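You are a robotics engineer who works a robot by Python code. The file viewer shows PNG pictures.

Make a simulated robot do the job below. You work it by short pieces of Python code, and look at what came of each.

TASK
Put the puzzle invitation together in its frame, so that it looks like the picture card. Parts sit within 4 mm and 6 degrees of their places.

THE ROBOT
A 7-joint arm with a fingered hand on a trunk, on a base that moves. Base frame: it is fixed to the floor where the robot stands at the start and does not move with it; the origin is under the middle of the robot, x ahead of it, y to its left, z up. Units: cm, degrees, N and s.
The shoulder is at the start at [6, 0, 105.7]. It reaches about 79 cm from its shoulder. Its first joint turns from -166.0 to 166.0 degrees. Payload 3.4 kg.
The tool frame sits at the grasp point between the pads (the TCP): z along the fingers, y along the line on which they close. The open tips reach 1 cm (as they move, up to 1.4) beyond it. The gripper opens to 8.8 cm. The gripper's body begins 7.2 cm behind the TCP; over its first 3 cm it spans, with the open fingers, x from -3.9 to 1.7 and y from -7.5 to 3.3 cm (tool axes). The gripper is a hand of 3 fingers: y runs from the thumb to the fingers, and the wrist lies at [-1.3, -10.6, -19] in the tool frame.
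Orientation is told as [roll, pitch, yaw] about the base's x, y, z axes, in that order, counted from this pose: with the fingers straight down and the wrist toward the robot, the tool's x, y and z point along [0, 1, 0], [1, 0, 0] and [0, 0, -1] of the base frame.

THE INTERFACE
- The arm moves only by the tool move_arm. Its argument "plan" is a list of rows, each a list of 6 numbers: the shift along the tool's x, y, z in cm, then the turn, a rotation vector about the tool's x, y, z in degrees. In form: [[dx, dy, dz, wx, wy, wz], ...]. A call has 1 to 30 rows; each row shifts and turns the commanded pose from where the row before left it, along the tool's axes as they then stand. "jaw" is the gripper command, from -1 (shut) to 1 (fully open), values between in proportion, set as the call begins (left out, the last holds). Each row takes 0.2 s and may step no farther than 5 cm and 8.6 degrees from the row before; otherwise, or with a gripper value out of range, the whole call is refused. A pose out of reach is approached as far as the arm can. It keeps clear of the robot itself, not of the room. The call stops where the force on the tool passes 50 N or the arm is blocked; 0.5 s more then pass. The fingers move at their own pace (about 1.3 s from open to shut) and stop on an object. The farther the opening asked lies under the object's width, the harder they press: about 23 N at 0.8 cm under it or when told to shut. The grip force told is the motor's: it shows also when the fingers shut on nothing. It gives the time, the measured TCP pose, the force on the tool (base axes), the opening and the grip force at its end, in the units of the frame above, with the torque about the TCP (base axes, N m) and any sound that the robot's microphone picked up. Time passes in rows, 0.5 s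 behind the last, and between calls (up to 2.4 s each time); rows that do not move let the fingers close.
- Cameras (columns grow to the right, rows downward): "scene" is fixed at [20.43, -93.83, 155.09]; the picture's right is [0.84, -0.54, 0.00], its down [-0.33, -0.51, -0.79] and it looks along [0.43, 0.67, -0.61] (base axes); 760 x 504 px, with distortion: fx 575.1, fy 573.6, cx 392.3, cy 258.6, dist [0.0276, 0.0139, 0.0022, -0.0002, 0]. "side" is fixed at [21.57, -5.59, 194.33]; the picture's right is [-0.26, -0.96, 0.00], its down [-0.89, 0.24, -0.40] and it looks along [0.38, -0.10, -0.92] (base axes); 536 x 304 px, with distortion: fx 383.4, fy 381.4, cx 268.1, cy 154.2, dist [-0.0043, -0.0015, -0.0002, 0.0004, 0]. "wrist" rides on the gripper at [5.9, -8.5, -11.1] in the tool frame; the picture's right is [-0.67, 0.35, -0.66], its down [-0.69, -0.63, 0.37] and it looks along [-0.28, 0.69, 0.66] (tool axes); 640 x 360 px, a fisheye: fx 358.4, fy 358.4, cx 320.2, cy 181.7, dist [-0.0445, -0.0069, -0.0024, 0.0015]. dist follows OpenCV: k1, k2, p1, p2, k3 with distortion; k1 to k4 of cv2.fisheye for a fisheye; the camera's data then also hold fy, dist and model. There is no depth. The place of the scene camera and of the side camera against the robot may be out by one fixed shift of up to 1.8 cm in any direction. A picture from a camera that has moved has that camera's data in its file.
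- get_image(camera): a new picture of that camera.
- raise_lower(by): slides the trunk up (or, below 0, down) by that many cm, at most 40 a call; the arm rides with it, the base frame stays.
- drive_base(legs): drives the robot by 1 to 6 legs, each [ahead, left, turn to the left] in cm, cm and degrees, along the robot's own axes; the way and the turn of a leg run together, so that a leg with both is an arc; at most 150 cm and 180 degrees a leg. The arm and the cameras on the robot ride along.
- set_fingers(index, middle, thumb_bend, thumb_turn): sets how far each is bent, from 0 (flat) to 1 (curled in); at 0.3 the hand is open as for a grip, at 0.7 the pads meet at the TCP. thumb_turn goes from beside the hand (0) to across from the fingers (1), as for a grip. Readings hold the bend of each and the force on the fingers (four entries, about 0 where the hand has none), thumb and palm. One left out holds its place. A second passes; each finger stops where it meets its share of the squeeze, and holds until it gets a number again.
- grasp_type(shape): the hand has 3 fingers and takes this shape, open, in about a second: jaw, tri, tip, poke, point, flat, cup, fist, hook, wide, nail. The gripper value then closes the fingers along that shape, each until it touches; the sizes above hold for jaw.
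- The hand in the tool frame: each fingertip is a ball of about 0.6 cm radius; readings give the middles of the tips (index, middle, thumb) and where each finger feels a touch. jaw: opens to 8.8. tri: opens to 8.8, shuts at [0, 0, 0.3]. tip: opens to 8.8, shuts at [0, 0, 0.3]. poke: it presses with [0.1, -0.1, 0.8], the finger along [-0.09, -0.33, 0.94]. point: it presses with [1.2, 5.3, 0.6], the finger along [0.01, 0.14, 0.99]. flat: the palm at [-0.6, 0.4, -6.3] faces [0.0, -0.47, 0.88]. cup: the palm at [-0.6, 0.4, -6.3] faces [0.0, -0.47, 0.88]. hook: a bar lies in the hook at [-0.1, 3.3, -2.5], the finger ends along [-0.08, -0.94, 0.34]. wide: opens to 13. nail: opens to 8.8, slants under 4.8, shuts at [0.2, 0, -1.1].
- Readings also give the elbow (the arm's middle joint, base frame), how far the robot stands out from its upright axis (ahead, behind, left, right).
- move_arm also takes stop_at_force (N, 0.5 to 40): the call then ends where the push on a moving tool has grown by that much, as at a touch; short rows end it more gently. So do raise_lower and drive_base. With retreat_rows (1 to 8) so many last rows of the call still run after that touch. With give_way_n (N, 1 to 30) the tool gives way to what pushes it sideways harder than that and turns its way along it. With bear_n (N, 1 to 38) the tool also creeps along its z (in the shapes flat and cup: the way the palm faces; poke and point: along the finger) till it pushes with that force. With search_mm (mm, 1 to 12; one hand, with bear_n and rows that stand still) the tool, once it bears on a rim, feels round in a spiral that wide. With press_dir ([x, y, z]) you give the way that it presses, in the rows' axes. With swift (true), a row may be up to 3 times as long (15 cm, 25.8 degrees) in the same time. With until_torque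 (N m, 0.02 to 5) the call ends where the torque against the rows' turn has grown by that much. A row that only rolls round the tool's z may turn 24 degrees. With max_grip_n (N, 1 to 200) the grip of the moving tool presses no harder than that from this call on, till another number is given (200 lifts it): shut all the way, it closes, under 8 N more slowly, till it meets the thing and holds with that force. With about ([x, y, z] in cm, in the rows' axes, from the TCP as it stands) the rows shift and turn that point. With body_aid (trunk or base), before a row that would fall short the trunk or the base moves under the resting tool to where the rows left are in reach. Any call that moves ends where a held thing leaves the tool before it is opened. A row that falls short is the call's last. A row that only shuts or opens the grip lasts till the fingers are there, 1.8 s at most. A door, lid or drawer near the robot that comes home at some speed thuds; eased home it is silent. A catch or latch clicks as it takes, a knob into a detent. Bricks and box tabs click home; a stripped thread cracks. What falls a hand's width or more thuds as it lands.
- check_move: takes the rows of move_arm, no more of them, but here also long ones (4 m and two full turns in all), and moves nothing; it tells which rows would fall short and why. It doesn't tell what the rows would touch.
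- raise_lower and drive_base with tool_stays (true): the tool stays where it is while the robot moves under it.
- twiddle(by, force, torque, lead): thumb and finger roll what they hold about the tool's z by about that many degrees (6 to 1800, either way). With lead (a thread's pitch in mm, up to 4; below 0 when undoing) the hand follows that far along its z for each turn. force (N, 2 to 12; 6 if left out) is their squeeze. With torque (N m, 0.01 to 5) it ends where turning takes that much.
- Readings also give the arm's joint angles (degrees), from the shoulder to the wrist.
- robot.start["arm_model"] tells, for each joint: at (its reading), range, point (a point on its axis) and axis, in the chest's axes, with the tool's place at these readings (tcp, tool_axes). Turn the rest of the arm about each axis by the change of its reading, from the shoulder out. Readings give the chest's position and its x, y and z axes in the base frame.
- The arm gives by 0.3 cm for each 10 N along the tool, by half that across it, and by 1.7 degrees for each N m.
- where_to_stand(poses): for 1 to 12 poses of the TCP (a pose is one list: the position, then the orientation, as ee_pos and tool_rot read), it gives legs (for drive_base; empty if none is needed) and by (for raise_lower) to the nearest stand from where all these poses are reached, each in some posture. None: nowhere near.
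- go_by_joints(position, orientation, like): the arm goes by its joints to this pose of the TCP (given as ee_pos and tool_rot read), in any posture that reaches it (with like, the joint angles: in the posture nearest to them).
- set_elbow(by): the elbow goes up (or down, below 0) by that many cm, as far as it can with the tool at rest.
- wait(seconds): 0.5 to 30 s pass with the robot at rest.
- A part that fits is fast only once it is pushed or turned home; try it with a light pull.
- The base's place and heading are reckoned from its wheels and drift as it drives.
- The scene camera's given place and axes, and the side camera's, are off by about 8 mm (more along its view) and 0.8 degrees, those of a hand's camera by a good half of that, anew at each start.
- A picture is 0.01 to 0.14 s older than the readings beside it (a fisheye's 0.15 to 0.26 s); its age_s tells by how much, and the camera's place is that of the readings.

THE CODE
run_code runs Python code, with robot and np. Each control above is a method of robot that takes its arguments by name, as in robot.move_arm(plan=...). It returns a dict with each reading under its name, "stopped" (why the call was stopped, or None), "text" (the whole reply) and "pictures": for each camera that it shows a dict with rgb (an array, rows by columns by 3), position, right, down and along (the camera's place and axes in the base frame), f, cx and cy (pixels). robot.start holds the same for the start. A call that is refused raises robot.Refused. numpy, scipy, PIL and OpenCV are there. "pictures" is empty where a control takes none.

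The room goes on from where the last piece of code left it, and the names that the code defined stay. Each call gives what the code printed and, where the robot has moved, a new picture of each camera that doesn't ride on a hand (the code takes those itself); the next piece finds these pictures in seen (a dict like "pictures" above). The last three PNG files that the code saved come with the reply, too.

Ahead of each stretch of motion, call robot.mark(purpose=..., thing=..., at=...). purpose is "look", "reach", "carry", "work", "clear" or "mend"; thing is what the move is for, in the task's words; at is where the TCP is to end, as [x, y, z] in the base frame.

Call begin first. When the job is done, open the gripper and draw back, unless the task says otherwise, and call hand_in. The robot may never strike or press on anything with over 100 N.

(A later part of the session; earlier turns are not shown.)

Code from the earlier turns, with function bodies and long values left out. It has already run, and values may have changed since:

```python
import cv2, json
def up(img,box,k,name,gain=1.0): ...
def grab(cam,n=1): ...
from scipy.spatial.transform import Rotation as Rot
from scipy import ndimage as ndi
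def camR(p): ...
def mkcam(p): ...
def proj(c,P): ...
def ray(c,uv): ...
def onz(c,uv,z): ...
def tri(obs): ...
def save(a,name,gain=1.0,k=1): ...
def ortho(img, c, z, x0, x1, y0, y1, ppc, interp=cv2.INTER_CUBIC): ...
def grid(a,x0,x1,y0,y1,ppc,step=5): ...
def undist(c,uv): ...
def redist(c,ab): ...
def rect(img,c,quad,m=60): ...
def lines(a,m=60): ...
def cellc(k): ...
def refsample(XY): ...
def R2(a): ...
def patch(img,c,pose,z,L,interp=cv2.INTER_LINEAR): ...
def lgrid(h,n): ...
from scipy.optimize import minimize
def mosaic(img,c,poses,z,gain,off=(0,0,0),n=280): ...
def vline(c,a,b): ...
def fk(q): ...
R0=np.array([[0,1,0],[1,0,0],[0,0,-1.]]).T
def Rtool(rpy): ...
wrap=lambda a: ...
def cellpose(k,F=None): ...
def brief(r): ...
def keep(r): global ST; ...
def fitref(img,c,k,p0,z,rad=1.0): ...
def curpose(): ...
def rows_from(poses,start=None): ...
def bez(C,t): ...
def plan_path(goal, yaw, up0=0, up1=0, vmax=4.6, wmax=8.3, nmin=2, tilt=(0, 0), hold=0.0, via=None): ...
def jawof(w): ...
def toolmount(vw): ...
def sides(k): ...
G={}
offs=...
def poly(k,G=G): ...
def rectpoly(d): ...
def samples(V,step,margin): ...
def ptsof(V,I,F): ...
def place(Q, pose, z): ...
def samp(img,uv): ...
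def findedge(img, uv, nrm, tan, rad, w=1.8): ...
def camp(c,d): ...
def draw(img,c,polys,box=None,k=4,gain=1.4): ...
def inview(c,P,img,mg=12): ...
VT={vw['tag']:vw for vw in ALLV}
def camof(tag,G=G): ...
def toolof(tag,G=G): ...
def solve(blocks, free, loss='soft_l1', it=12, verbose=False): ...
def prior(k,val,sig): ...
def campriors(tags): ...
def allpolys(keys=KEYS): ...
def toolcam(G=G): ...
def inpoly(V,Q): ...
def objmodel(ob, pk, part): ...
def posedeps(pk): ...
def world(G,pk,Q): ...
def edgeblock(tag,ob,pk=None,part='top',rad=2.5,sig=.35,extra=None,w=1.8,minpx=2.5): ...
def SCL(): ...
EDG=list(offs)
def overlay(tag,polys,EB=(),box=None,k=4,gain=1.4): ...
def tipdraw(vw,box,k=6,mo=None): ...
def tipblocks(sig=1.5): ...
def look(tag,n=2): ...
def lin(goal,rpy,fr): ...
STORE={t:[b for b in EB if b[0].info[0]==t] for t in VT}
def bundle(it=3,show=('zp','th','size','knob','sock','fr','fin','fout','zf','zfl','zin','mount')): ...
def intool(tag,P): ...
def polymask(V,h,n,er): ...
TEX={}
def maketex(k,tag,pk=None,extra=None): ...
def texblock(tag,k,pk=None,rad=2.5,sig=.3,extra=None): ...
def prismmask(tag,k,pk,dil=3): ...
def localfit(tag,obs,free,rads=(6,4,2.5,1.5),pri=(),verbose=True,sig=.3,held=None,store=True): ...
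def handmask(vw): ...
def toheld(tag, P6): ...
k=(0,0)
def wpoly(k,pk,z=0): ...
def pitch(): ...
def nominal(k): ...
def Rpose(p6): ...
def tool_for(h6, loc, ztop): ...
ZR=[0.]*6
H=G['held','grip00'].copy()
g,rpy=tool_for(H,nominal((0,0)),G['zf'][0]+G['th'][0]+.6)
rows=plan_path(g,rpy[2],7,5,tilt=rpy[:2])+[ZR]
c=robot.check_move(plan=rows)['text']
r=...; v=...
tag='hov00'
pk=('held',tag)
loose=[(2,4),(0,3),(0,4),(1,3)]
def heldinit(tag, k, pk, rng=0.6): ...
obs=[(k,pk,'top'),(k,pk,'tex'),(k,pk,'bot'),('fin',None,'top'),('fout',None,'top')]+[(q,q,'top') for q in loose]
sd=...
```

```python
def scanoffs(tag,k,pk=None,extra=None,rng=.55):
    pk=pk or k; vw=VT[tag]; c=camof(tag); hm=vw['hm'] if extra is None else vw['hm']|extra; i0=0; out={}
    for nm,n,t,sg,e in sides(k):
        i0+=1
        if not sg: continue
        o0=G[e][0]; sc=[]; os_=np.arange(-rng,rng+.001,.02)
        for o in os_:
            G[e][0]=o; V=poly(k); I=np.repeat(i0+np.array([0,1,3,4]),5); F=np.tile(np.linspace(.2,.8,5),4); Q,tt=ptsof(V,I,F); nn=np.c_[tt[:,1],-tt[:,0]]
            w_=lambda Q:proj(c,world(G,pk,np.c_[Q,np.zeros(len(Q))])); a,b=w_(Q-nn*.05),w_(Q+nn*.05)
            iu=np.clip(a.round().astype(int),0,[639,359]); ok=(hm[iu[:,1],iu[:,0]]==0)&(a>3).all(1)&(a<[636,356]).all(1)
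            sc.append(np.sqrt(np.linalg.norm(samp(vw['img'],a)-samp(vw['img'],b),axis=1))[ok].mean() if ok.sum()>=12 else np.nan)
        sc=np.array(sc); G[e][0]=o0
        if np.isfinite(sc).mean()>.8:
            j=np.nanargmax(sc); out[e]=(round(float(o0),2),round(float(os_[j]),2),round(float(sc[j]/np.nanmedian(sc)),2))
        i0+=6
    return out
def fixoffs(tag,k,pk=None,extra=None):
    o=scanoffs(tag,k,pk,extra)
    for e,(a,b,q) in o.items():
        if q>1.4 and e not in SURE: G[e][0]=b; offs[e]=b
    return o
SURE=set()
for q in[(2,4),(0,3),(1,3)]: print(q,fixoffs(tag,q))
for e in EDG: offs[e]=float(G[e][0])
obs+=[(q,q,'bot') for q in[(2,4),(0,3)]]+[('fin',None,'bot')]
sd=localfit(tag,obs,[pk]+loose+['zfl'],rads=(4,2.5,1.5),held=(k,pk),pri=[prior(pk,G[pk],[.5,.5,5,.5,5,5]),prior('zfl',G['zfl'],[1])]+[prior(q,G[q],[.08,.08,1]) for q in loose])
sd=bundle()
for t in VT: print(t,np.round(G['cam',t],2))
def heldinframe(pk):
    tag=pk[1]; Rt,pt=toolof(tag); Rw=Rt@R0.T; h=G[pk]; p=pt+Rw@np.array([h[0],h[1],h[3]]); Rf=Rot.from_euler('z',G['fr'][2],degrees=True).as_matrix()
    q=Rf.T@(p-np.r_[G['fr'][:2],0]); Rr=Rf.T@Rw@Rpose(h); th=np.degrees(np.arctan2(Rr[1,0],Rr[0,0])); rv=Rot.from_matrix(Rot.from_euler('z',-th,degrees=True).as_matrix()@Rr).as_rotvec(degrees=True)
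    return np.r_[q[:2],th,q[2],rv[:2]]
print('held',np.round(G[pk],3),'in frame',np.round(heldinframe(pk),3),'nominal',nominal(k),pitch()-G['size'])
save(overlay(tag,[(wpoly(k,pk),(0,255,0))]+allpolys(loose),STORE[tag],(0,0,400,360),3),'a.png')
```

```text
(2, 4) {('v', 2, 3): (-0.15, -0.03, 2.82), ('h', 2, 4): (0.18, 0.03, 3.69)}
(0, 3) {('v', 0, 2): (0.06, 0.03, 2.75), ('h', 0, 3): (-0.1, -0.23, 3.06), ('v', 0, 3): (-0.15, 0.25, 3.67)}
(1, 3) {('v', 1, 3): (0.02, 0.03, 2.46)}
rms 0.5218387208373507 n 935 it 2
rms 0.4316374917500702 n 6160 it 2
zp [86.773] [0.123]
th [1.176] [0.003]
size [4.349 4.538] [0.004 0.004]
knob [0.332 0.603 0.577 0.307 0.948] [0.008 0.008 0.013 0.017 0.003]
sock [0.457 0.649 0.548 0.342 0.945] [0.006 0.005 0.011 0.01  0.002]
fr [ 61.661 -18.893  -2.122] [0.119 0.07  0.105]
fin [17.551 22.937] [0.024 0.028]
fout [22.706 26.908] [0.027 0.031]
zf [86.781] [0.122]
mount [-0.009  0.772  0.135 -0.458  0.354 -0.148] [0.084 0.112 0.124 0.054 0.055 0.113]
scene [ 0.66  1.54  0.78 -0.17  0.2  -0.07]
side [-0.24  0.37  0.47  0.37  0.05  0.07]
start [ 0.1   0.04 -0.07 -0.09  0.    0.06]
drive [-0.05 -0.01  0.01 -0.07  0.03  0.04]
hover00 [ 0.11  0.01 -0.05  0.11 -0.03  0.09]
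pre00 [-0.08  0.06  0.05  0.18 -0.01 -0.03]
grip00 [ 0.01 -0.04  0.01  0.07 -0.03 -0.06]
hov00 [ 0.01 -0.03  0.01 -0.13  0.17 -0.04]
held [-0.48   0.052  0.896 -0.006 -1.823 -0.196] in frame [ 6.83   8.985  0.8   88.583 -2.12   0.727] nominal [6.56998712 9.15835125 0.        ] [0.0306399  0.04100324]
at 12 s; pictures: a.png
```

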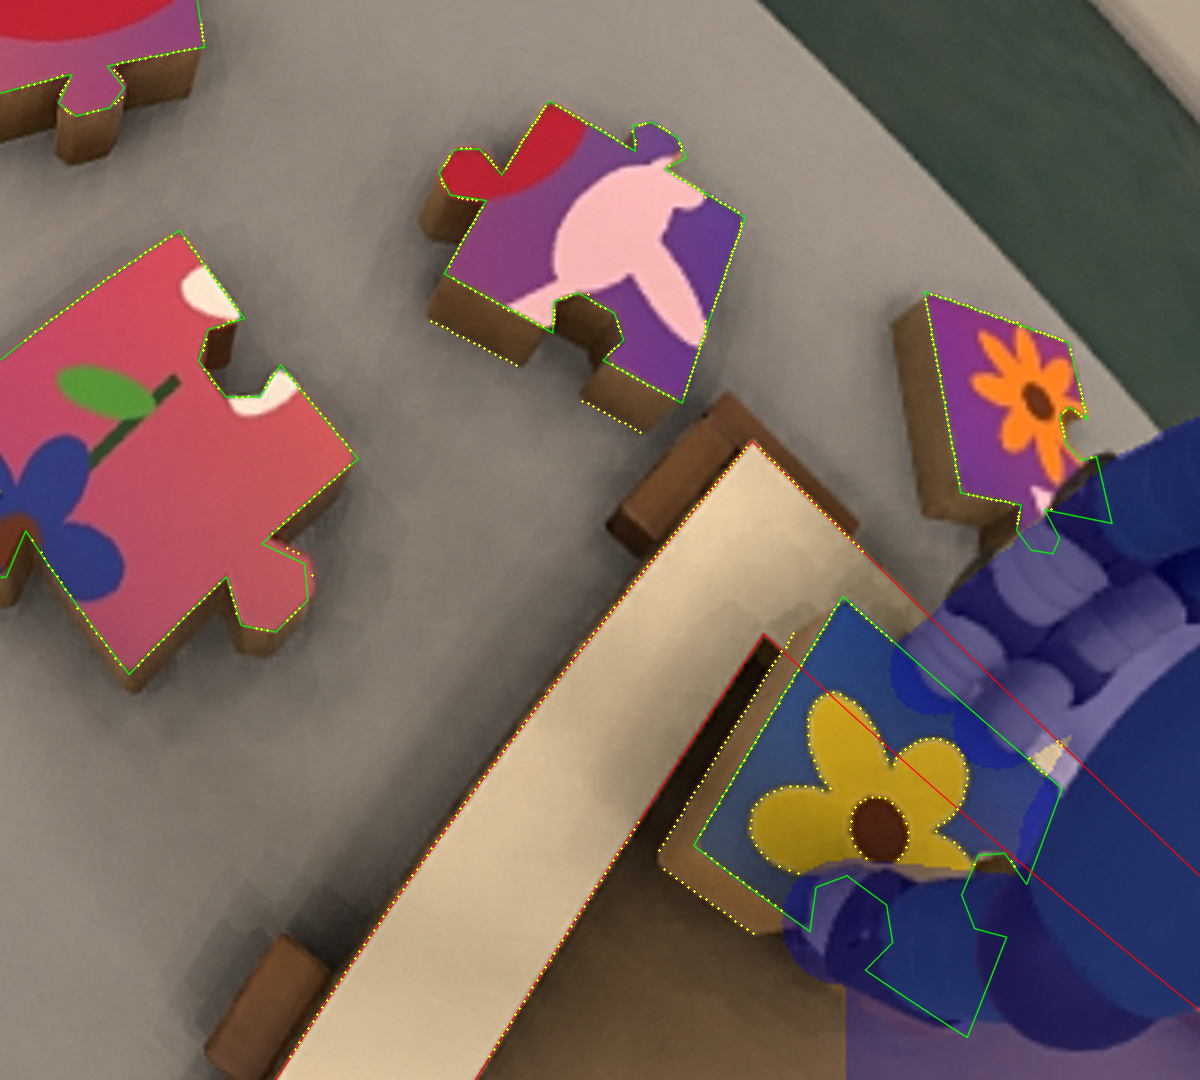

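```python
def relrows(tag,g,rpy,fz,fl=None):
    # rows from the tool pose as measured by the camera
    R,p=toolof(tag); Rg=Rtool(rpy); rv=Rot.from_matrix(Rg@R.T).as_rotvec(); g=np.array(g,float)
    fl=fz if fl is None else fl
    return rows_from([(np.r_[(p+(g-p)*a)[:2],(p+(g-p)*f)[2]],Rot.from_rotvec(rv*a).as_matrix()@R) for f,a in zip(fz,fl)],start=(p,R))
loc=nominal(k)+[-.5,-.1,0]; zt=G['zf'][0]+1.15
g,rpy=tool_for(G[pk],loc,zt); print(g,rpy,toolof(tag)[1])
rows=relrows(tag,g,rpy,[.1,.35,.7,1],[.4,.8,1,1])+[ZR]
robot.mark(purpose='carry',thing='puzzle piece (top left corner)',at=g.tolist())
r=keep(robot.move_arm(plan=rows)); brief(r)
Hp=G[pk].copy(); tag='low00'; v=look(tag); pk=('held',tag); G[pk]=Hp
obs=[(k,pk,'top'),(k,pk,'tex'),(k,pk,'bot'),('fin',None,'top'),('fout',None,'top')]+[(q,q,'top') for q in loose]
sd=localfit(tag,obs,[pk],held=(k,pk),pri=[prior(pk,G[pk],[.5,.5,5,.5,5,5])])
print('held',np.round(G[pk],3),'in frame',np.round(heldinframe(pk),3),'aim',loc,zt,np.round(G['cam',tag],2))
save(overlay(tag,[(wpoly(k,pk),(0,255,0))],(),(130,120,430,360),4),'a.png')
```

```text
[ 68.53947861 -10.14319039  87.93281698] [ 1.81996618  0.22475361 -3.01458954] [ 69.29744915 -10.2375739   88.58111303]
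t 14.7 pos [68.66, -10.32, 88.0] rot [2.0, -0.3, -3.3] F [0.9, -0.4, 0.0] T [-0.01, 0.01, 0.02] w 2.9 g 12.2 stop None
   q [-6.9, 15.8, -3.0, 128.1, 62.2, -2.3, -54.8] tips [[0.49, 2.0, 0.32], [-0.92, 2.14, 0.36], [-0.02, -2.13, 0.28]] ff [6.4, 3.8, 0.1, 0.0, 11.8, 0.1]
rms 0.47034526286589196 n 937 it 1
held [-0.479  0.044  1.022 -0.02  -1.884 -0.338] in frame [ 6.1500e+00  8.7940e+00  1.3000e-02  8.7997e+01 -5.0000e-03 -5.0000e-01] aim [6.06998712 9.05835125 0.        ] 87.9307438847911 [ 0.01 -0.27  0.13 -0.21  0.1   0.04]
at 15 s; pictures: scene, side, a.png
```

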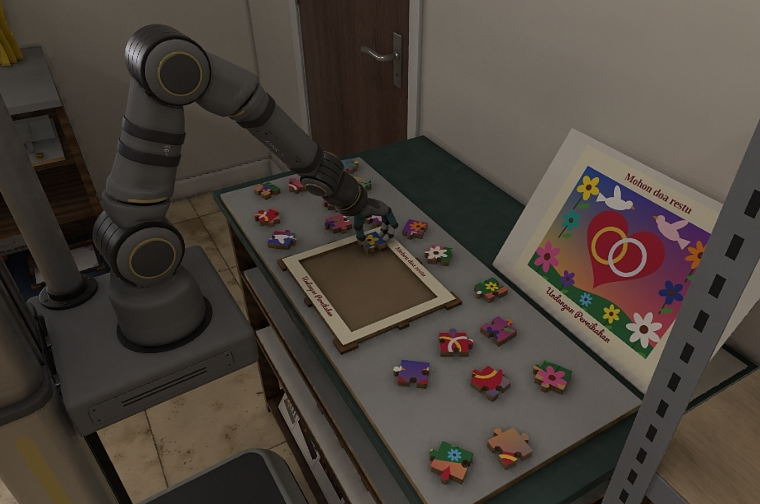

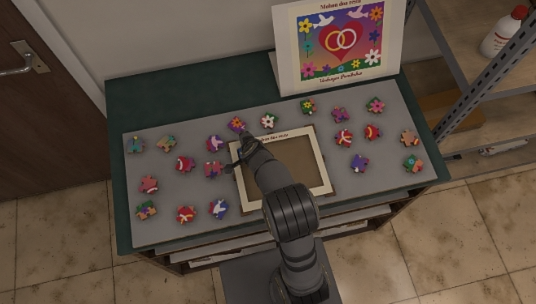

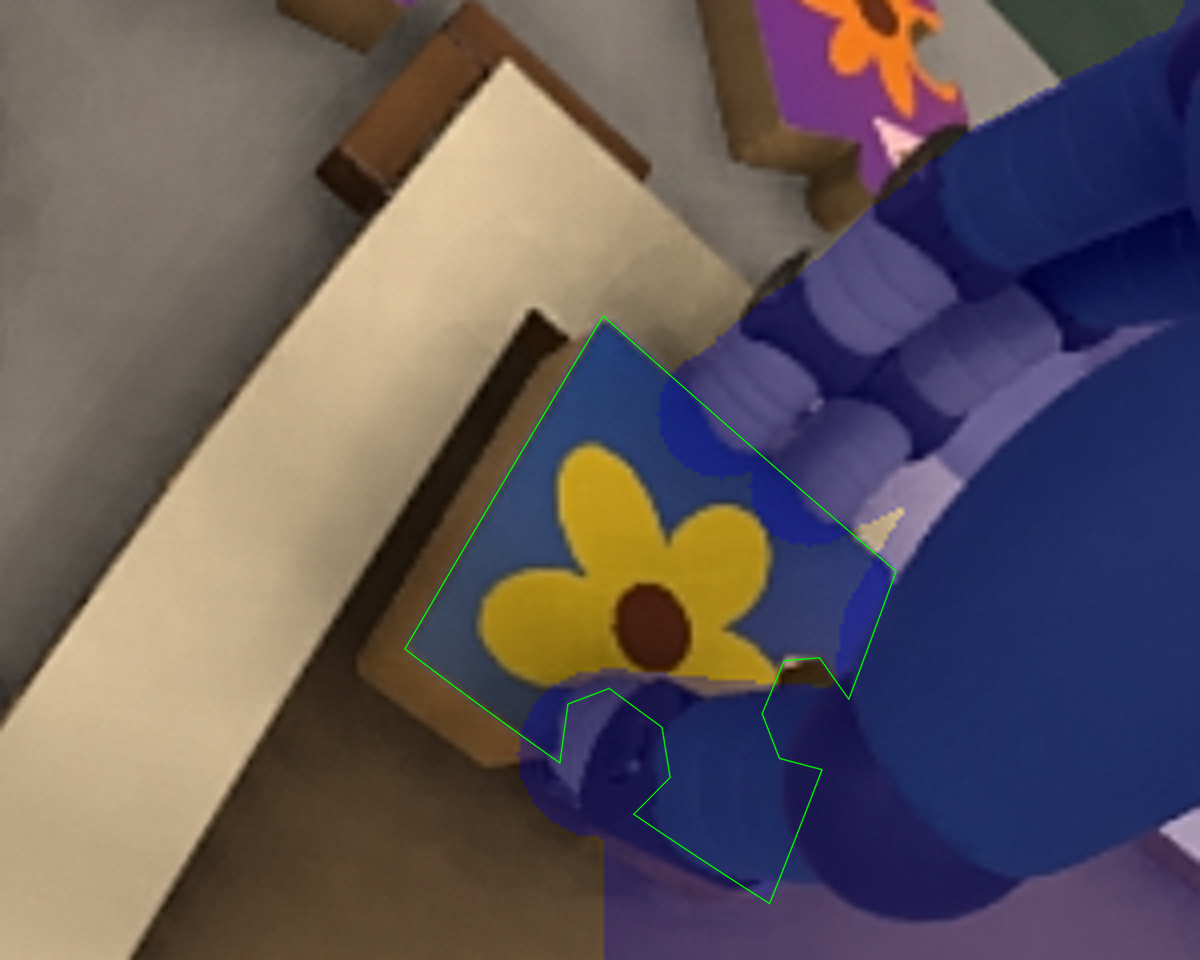

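```python
robot.mark(purpose='clear',thing='puzzle piece (top left corner)',at=ST['ee_pos'])
r=keep(robot.set_fingers(index=.46,middle=.46)); print(r['text'])
Hp=G[pk].copy(); tag='rel00'; v=look(tag); pk=('held',tag); G[pk]=Hp
save(v['img'][120:360,130:430],'a.png',1.5,4)
```

```text
time: 15.7
ee_pos: [68.64, -10.28, 88.0]
tool_rot: [2.0, -0.3, -3.2]
force: [-0.5, 0.0, 0.1]
mean force: [0.21, 0.1, 0.0]
ft_torque: [-0.03, 0.01, -0.02]
width: 3.97
grip_force: 4.0
shape: fingers
bend: [0.46, 0.47, 0.55, 1.0]
finger forces: [0.0, 0.0, 0.1, 0.1, 7.9, 0.0]
fingertips: [[0.35, 3.16, 0.23], [-0.91, 3.2, 0.29], [0.03, -2.22, 0.2]]
touch: [-, -, [0.01, -2.18, 0.21]]
joint angles: [-6.9, 15.8, -2.9, 128.1, 62.2, -2.3, -54.7]
elbow: [36.71, -12.95, 130.03]
trunk travel left (down, up): [-53.0, 6.0]
robot x, y, heading: [20.37, -13.91, 0.1]
stands out: [53.9, 26.7, 27.9, 27.9]
chest position: [20.35, -13.79, 105.74]
chest axes: [[1.0, -0.0005, 0.0003], [0.0005, 1.0, -0.0006], [-0.0003, 0.0006, 1.0]]
at 16 s; pictures: scene, side, a.png
```

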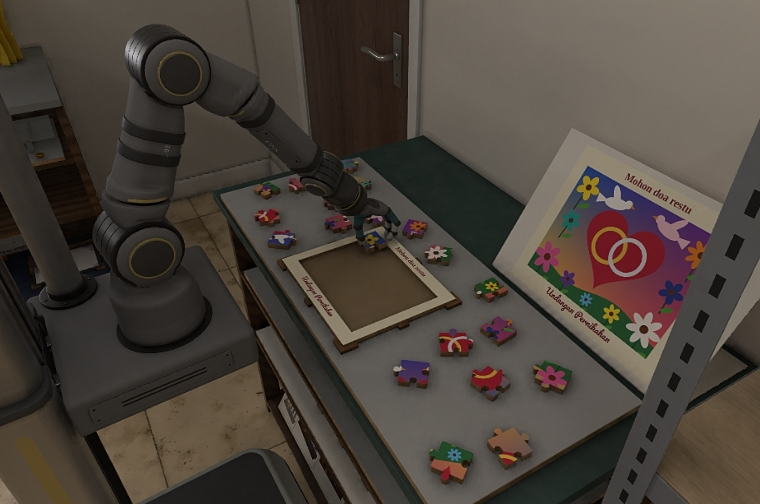

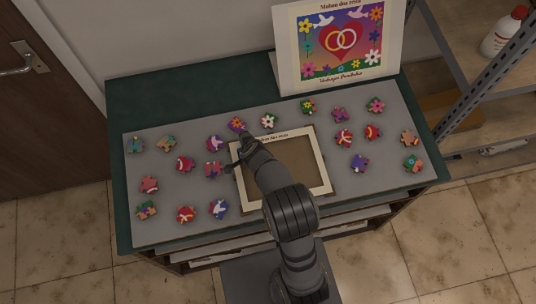

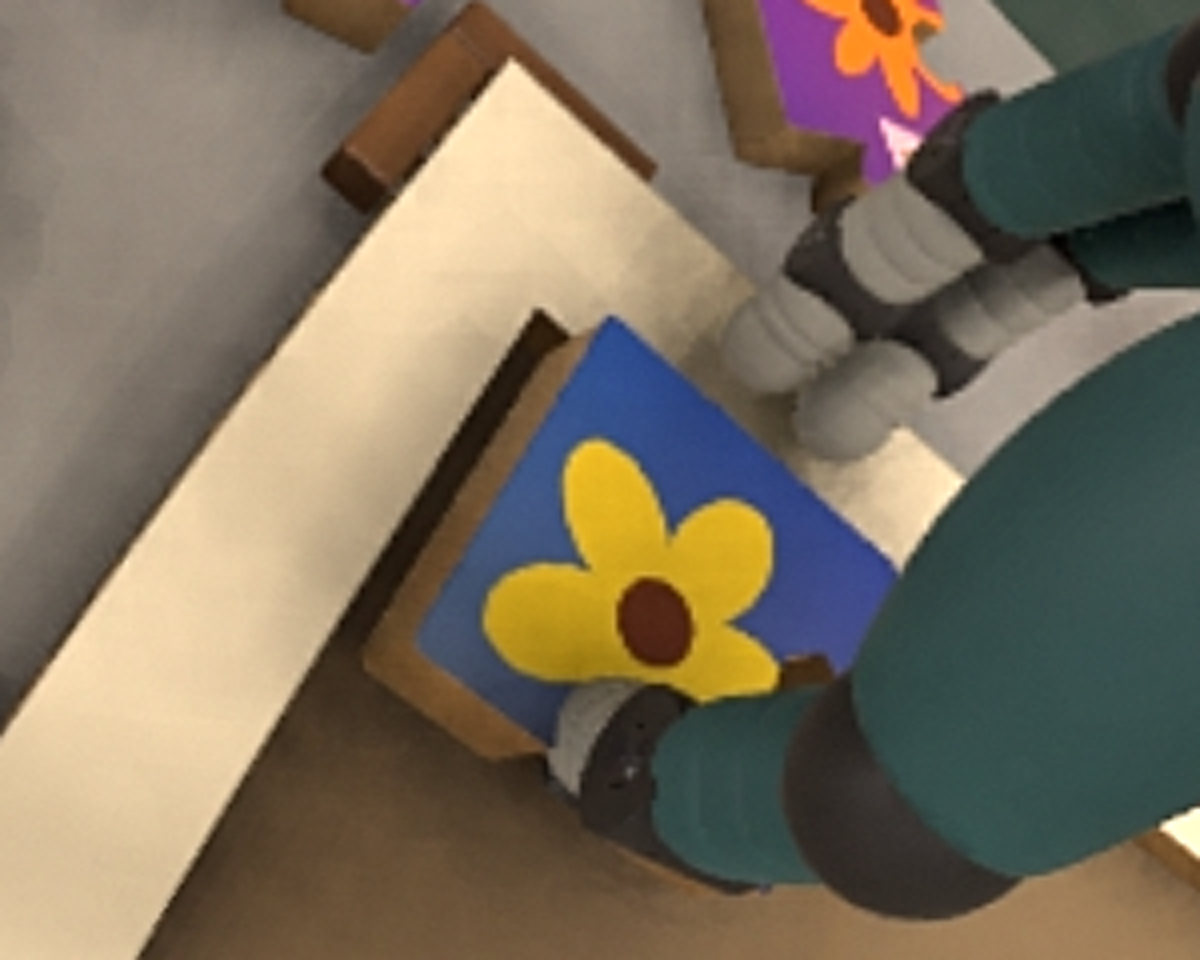

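```python
robot.mark(purpose='mend',thing='puzzle piece (top left corner)',at=[68.8,-10.1,86.8])
r=keep(robot.set_fingers(index=.03,middle=.03)); brief(r)
tag='rel00b'; v=look(tag); pk=('held',tag); G[pk]=Hp+[.1,0,0,0,0,0]
obs=[(k,pk,'top'),(k,pk,'tex'),(k,pk,'bot'),('fin',None,'top'),('fout',None,'top')]+[(q,q,'top') for q in loose]
sd=localfit(tag,obs,[pk],held=(k,pk),pri=[prior(pk,G[pk],[.5,.5,5,.5,5,5])])
print('held',np.round(G[pk],3),'in frame',np.round(heldinframe(pk),3),np.round(G['cam',tag],2))
save(overlay(tag,[(wpoly(k,pk),(0,255,0))],(),(130,80,470,360),3),'a.png')
```

```text
t 17.1 pos [68.64, -10.28, 88.0] rot [2.0, -0.3, -3.2] F [-0.7, -0.4, 0.3] T [0.0, -0.02, 0.0] w 6.76 g 3.7 stop None
   q [-6.9, 15.8, -2.9, 128.1, 62.2, -2.3, -54.7] tips [[0.82, 6.04, -0.4], [-0.89, 6.42, -0.09], [0.03, -2.22, 0.2]] ff [0.1, 0.1, 0.0, 0.0, 7.9, 0.0]
rms 0.45949531002104055 n 996 it 1
held [-0.413  0.037  0.964 -0.07  -2.123  0.313] in frame [ 6.1890e+00  8.8320e+00  1.0000e-03  8.7924e+01 -2.4500e-01  1.8700e-01] [ 0.   -0.26  0.11 -0.23  0.14  0.05]
at 18 s; pictures: scene, side, a.png
```

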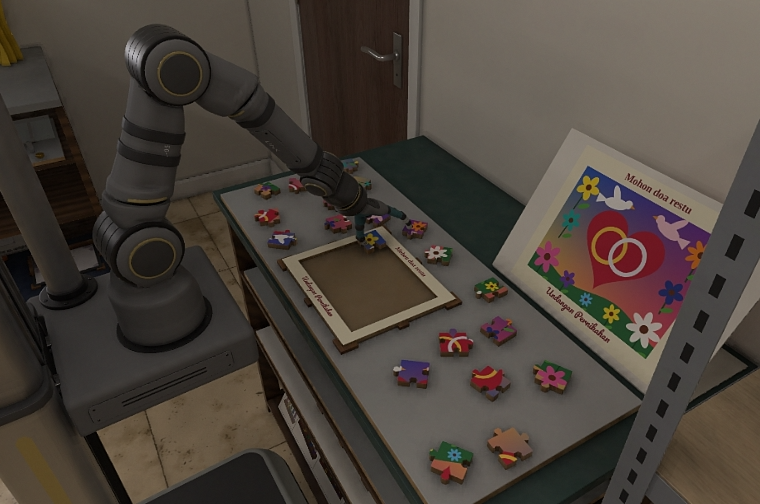

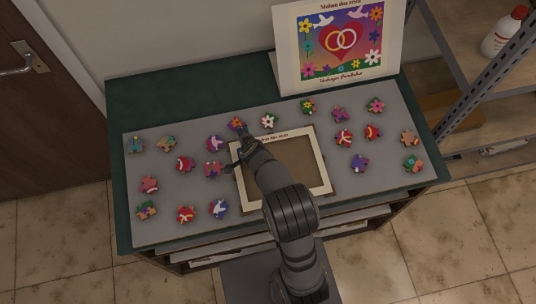

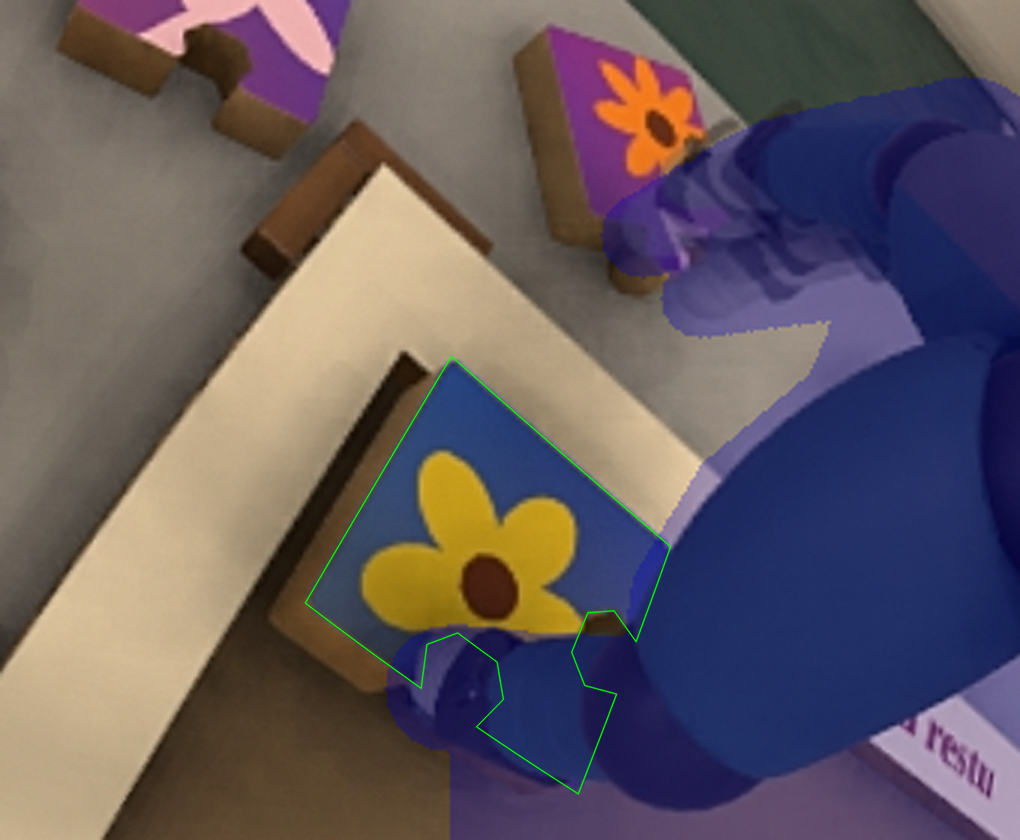

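```python
def rowsw(dlist,tag=None):
    # world (frame-aligned) shifts -> rows, no turn
    R=toolof(tag)[0] if tag else curpose()[1]; Rf=Rot.from_euler('z',G['fr'][2],degrees=True).as_matrix()
    return [[float(x) for x in R.T@(Rf@np.array(d,float))]+[0,0,0] for d in dlist]
rows=rowsw([(.1,.08,-.2),(.1,.08,-.25),(.04,.03,-.2),(0,0,-.15),(0,0,-.12),(0,0,-.1),(0,0,-.08),(0,0,-.08),(0,0,-.08),(0,0,-.08)])
r=keep(robot.move_arm(plan=rows,stop_at_force=2.5)); brief(r)
Hp=G[pk].copy(); tag='floor00'; v=look(tag); pk=('held',tag); G[pk]=Hp
obs=[(k,pk,'top'),(k,pk,'tex'),('fin',None,'top'),('fout',None,'top')]+[(q,q,'top') for q in loose]
sd=localfit(tag,obs,[pk],held=(k,pk),pri=[prior(pk,G[pk],[.5,.5,5,.5,5,5])])
np.set_printoptions(suppress=True,linewidth=170)
print('held',np.round(G[pk],3),'in frame',np.round(heldinframe(pk),3),np.round(G['cam',tag],2),G['zf'])
save(overlay(tag,[(wpoly(k,pk),(0,255,0))],(),(130,80,470,360),3),'a.png')
```

```text
t 20.4 pos [68.82, -10.04, 87.36] rot [2.0, -0.2, -3.2] F [0.1, 0.6, 2.7] T [-0.05, 0.06, -0.03] w 8.75 g 6.1 stop stopped in row 5: the force on the tool changed by as much as was asked; the commanded pose now lies on the row's line, as far along as the tool got
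   q [-3.2, 17.2, 1.3, 127.5, 59.9, -3.7, -52.9] tips [[0.86, 7.81, -1.86], [-0.96, 8.56, -1.25], [0.03, -2.22, 0.2]] ff [0.1, 0.0, 0.0, 0.1, 12.4, 0.0]
rms 0.4738026892317398 n 899 it 1
held [-0.394  0.024  0.703 -0.091 -1.888  0.423] in frame [ 6.44   9.015 -0.256 87.325 -0.041  0.317] [ 0.1  -0.1   0.09 -0.07  0.1  -0.15] [86.78074388]
at 20 s; pictures: scene, side, a.png
```

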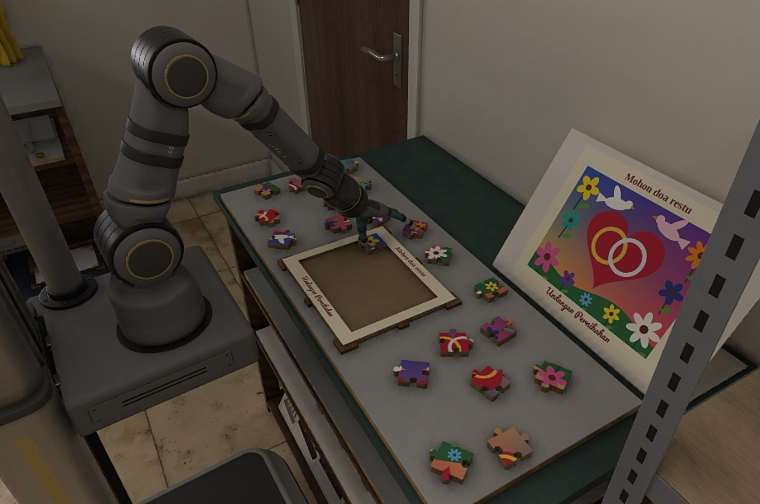

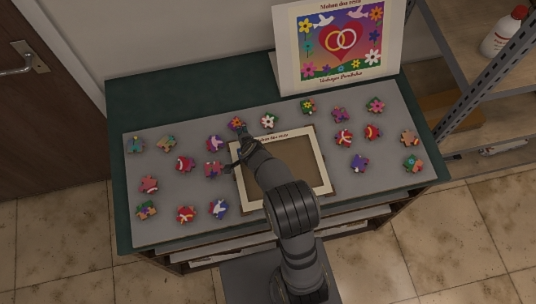

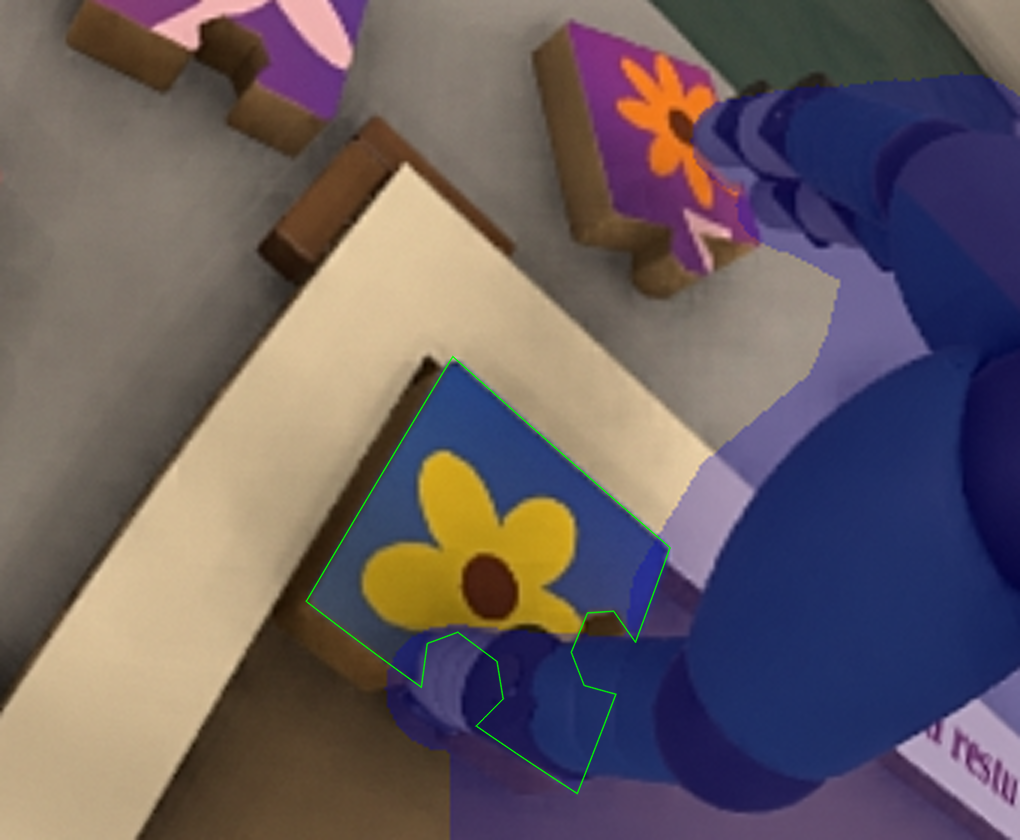

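```python
G['zin']=np.array([87.33]); G['zfl']=np.array([86.15])
rows=rowsw([(.06,.08,0),(.06,.06,0),(.06,.03,0)]+[(.06,0,0)]*6)
r=keep(robot.move_arm(plan=rows,stop_at_force=4.5)); brief(r)
def measure(tag,k,H0,others=(),parts=('top','tex'),show=True,box=(130,80,470,360),tilt=5):
    global pk
    v=look(tag); pk=('held',tag); G[pk]=np.array(H0,float)
    obs=[(k,pk,p) for p in parts]+[('fin',None,'top'),('fout',None,'top')]+list(others)
    sd=localfit(tag,obs,[pk],held=(k,pk),pri=[prior(pk,G[pk],[.5,.5,5,.5,tilt,tilt])])
    print('held',np.round(G[pk],3),'in frame',np.round(heldinframe(pk),3),'cam',np.round(G['cam',tag],2))
    if show: save(overlay(tag,[(wpoly(k,pk),(0,255,0))],(),box,3),'a.png')
oth=[(q,q,'top') for q in loose]
measure('corner00',k,G[pk],oth); print(nominal(k))
```

```text
t 22.5 pos [69.17, -9.93, 87.36] rot [2.0, -0.2, -3.2] F [-1.2, 0.1, 1.5] T [-0.02, 0.02, 0.01] w 8.93 g 4.7 stop None
   q [-5.6, 17.9, -1.1, 126.4, 61.4, -3.1, -53.8] tips [[0.86, 7.81, -1.86], [-0.96, 8.56, -1.25], [-0.17, -2.41, 0.29]] ff [0.1, 0.1, 0.0, 0.0, 10.4, 0.0]
rms 0.5224032634188535 n 899 it 2
held [-0.517 -0.055  0.842 -0.099 -1.822  0.654] in frame [ 6.621  9.103 -0.085 87.328  0.14   0.582] cam [-0.13 -0.32  0.01 -0.09  0.17 -0.05]
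[6.56998712 9.15835125 0.        ]
at 22 s; pictures: scene, side, a.png
```

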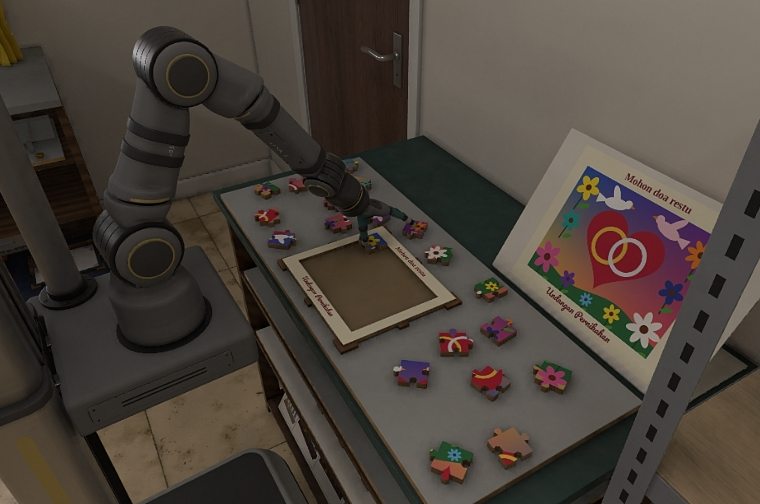

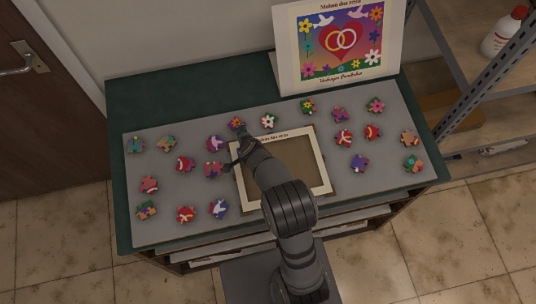

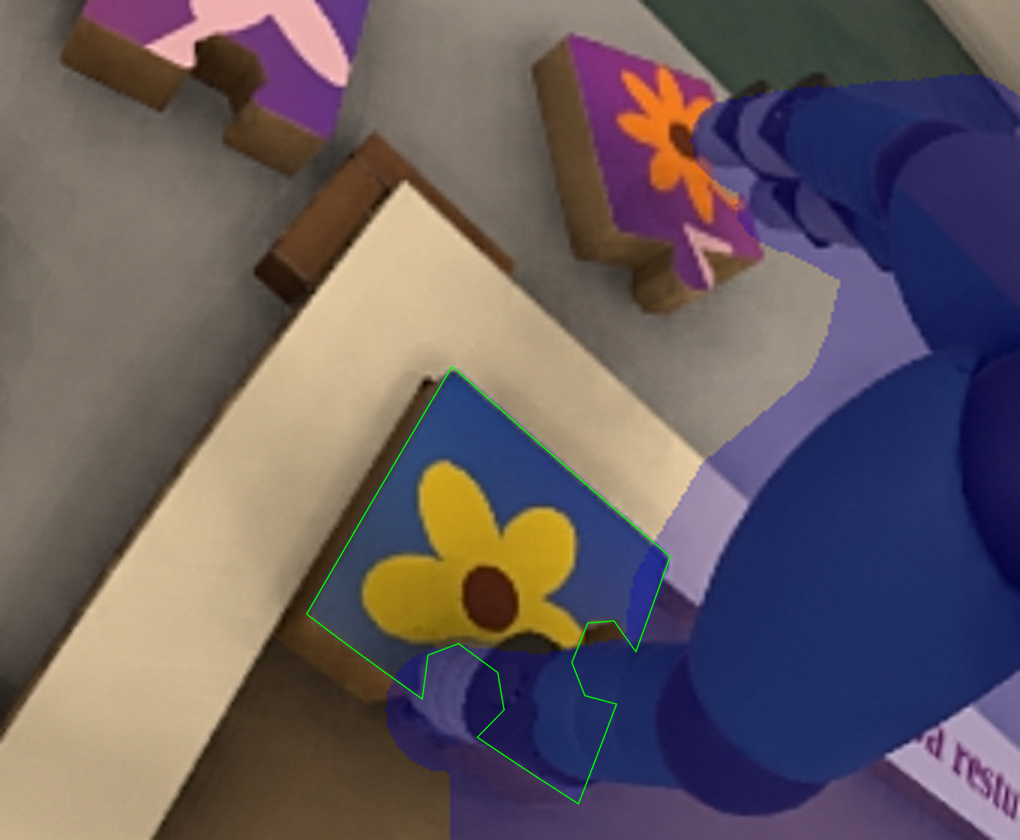

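```python
rows=[[0.03,.15,.03,0,0,0]]*3+[[0,0,0,-2,0,0]]+[[0,0,0,-3,0,0]]*4+[[0,0,0,-2,0,0]]
r=keep(robot.move_arm(plan=rows,about=[-.17,-2.7,.3],stop_at_force=12)); brief(r)
def fromframe(tag,loc6):
    # held-type pose of a piece that lies at loc6 (x,y,theta,z) of the frame
    p=place(np.array(loc6[:2]),G['fr'],loc6[3]); return toheld(tag,np.r_[p[:2],loc6[2]+G['fr'][2],loc6[3]])
v=look('pitch00'); save(v['img'],'w.png',1.5,2)
```

```text
t 24.9 pos [69.5, -9.74, 88.18] rot [2.2, -16.2, -3.6] F [-1.5, 0.2, -0.4] T [-0.04, 0.06, 0.0] w 9.37 g 5.7 stop None
   q [27.5, 20.4, 34.4, 136.8, 24.1, -30.4, -23.8] tips [[0.86, 7.81, -1.86], [-0.96, 8.56, -1.25], [-0.18, -2.81, 0.31]] ff [0.0, 0.1, 0.0, 0.1, 10.9, 0.0]
at 25 s; pictures: scene, side, w.png
```

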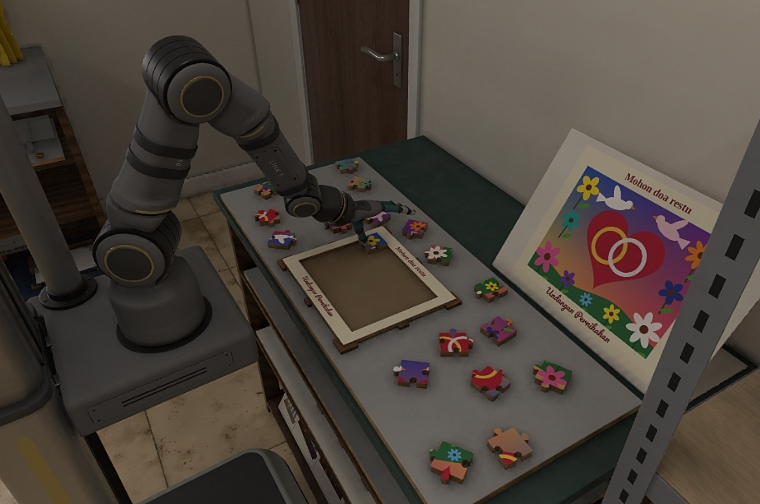

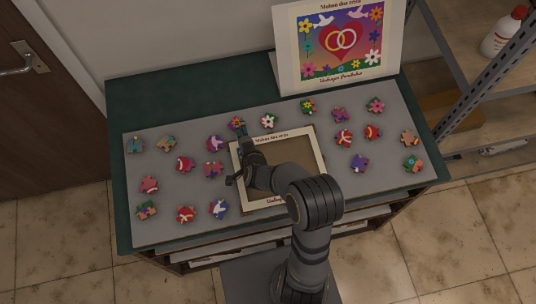

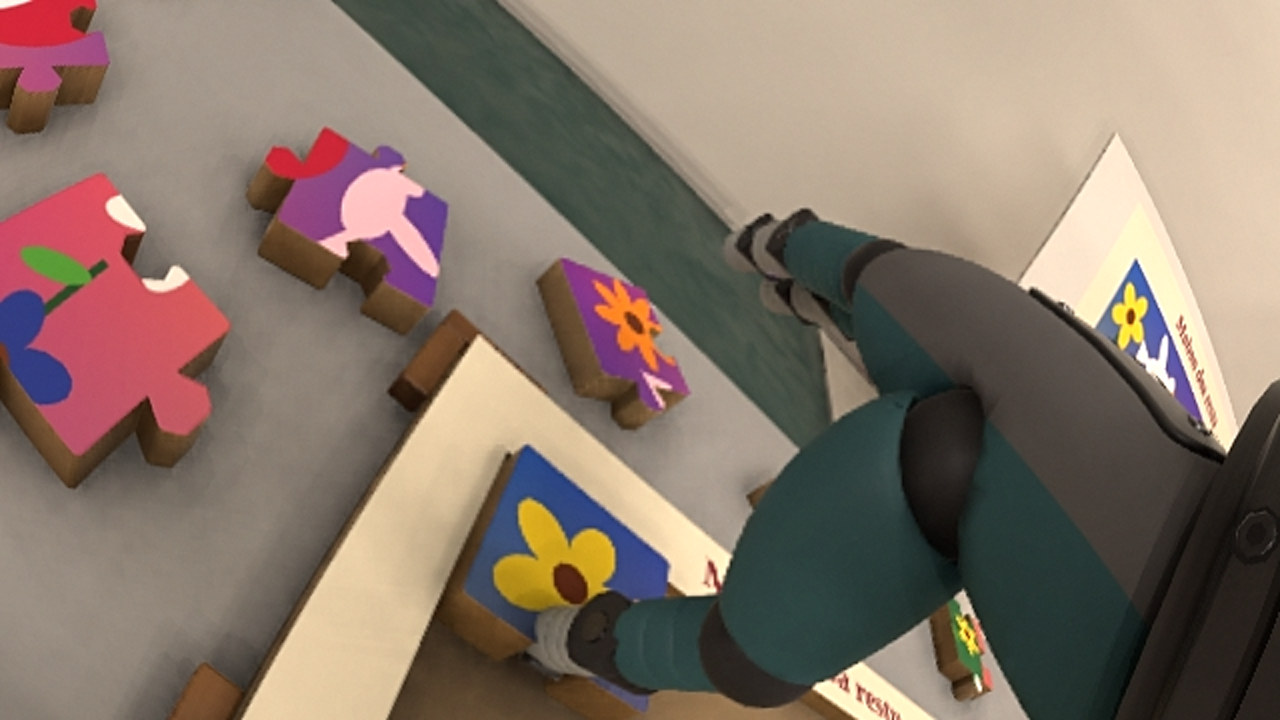

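```python
tag='pitch00'; pk=('held',tag); G[pk]=fromframe(tag,[6.6,9.12,0,87.33])
sd=localfit(tag,[('fin',None,'top'),('fout',None,'top')]+oth,[],rads=(8,6,4,2),held=(k,pk))
G[pk]=fromframe(tag,[6.6,9.12,0,87.33])
sd=localfit(tag,[(k,pk,'top'),(k,pk,'tex'),('fin',None,'top'),('fout',None,'top')]+oth,[pk],held=(k,pk),pri=[prior(pk,G[pk],[.5,.5,5,.5,5,5])])
print('in frame',np.round(heldinframe(pk),3),'cam',np.round(G['cam',tag],2))
Rt,pt=toolof(tag)
for y in(3,2,1.5,1,.6): print(y,[np.round(pt+Rt@[x,y,.3],2) for x in(.5,-.9)])
print('thumb',pt+Rt@ST['fingertips'][2], 'piece',wpoly(k,pk).max(0),wpoly(k,pk).min(0))
save(overlay(tag,[(wpoly(k,pk),(0,255,0))]+allpolys(loose),(),(0,0,470,360),3),'a.png')
```

```text
rms 0.6069002940105254 n 719 it 2
rms 0.546888627832546 n 916 it 1
in frame [ 6.644  9.106 -0.1   87.328  0.216  0.79 ] cam [-0.1  -0.13  0.04 -0.14  0.25 -0.1 ]
3 [array([72.48, -9.64, 88.67]), array([ 72.41, -11.03,  88.62])]
2 [array([71.52, -9.58, 88.39]), array([ 71.45, -10.98,  88.35])]
1.5 [array([71.04, -9.55, 88.26]), array([ 70.97, -10.95,  88.21])]
1 [array([70.56, -9.52, 88.12]), array([ 70.49, -10.92,  88.07])]
0.6 [array([70.18, -9.5 , 88.01]), array([ 70.11, -10.89,  87.96])]
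thumb [66.87127122 -9.97732478 87.04401442] piece [70.89904193 -7.68768341 87.36684576] [ 66.37712036 -12.39108115  87.28974978]
at 25 s; pictures: a.png
```

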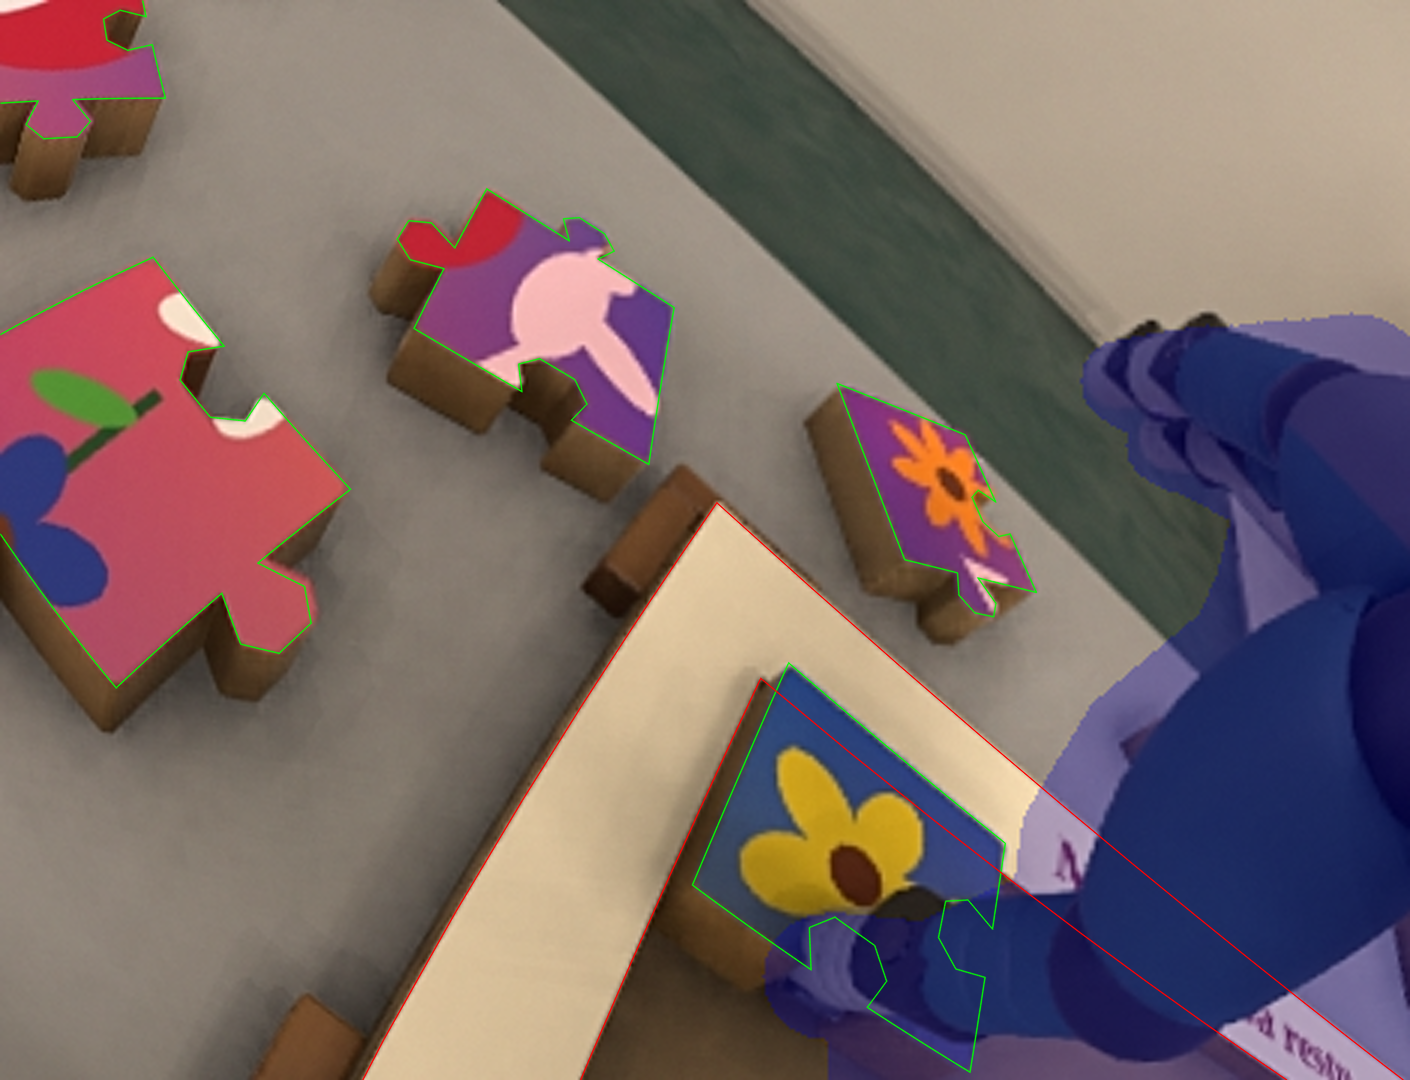

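```python
r=keep(robot.set_fingers(index=.76,middle=.76)); brief(r)
r=keep(robot.wait(seconds=1.2)); brief(r); print(r['bend'],r.get('touch'))
v=look('hold00',1); save(v['img'][120:360,130:450],'a.png',1.5,3)
```

```text
t 26.3 pos [69.45, -9.76, 88.18] rot [2.2, -16.1, -3.5] F [-3.1, -1.0, 1.6] T [0.0, 0.09, -0.01] w 6.66 g 6.7 stop None
   q [27.6, 20.3, 34.4, 136.8, 24.0, -30.3, -23.7] tips [[0.99, 5.36, -0.05], [-1.12, 5.48, 0.68], [-0.15, -2.74, 0.42]] ff [0.0, 0.0, 0.0, 0.1, 14.2, 0.0]
t 27.5 pos [69.46, -9.76, 88.19] rot [2.2, -16.1, -3.5] F [-2.9, 0.1, 1.5] T [-0.02, 0.08, 0.04] w 3.3 g 6.6 stop None
   q [27.6, 20.3, 34.4, 136.8, 24.0, -30.3, -23.7] tips [[0.77, 1.98, 0.28], [-1.01, 1.93, 0.94], [-0.15, -2.74, 0.42]] ff [0.0, 0.0, 0.0, 0.1, 12.9, 0.0]
[0.57, 0.53, 0.54, 1.0] [None, None, [-0.1, -2.7, 0.4]]
at 27 s; pictures: scene, side, a.png
```

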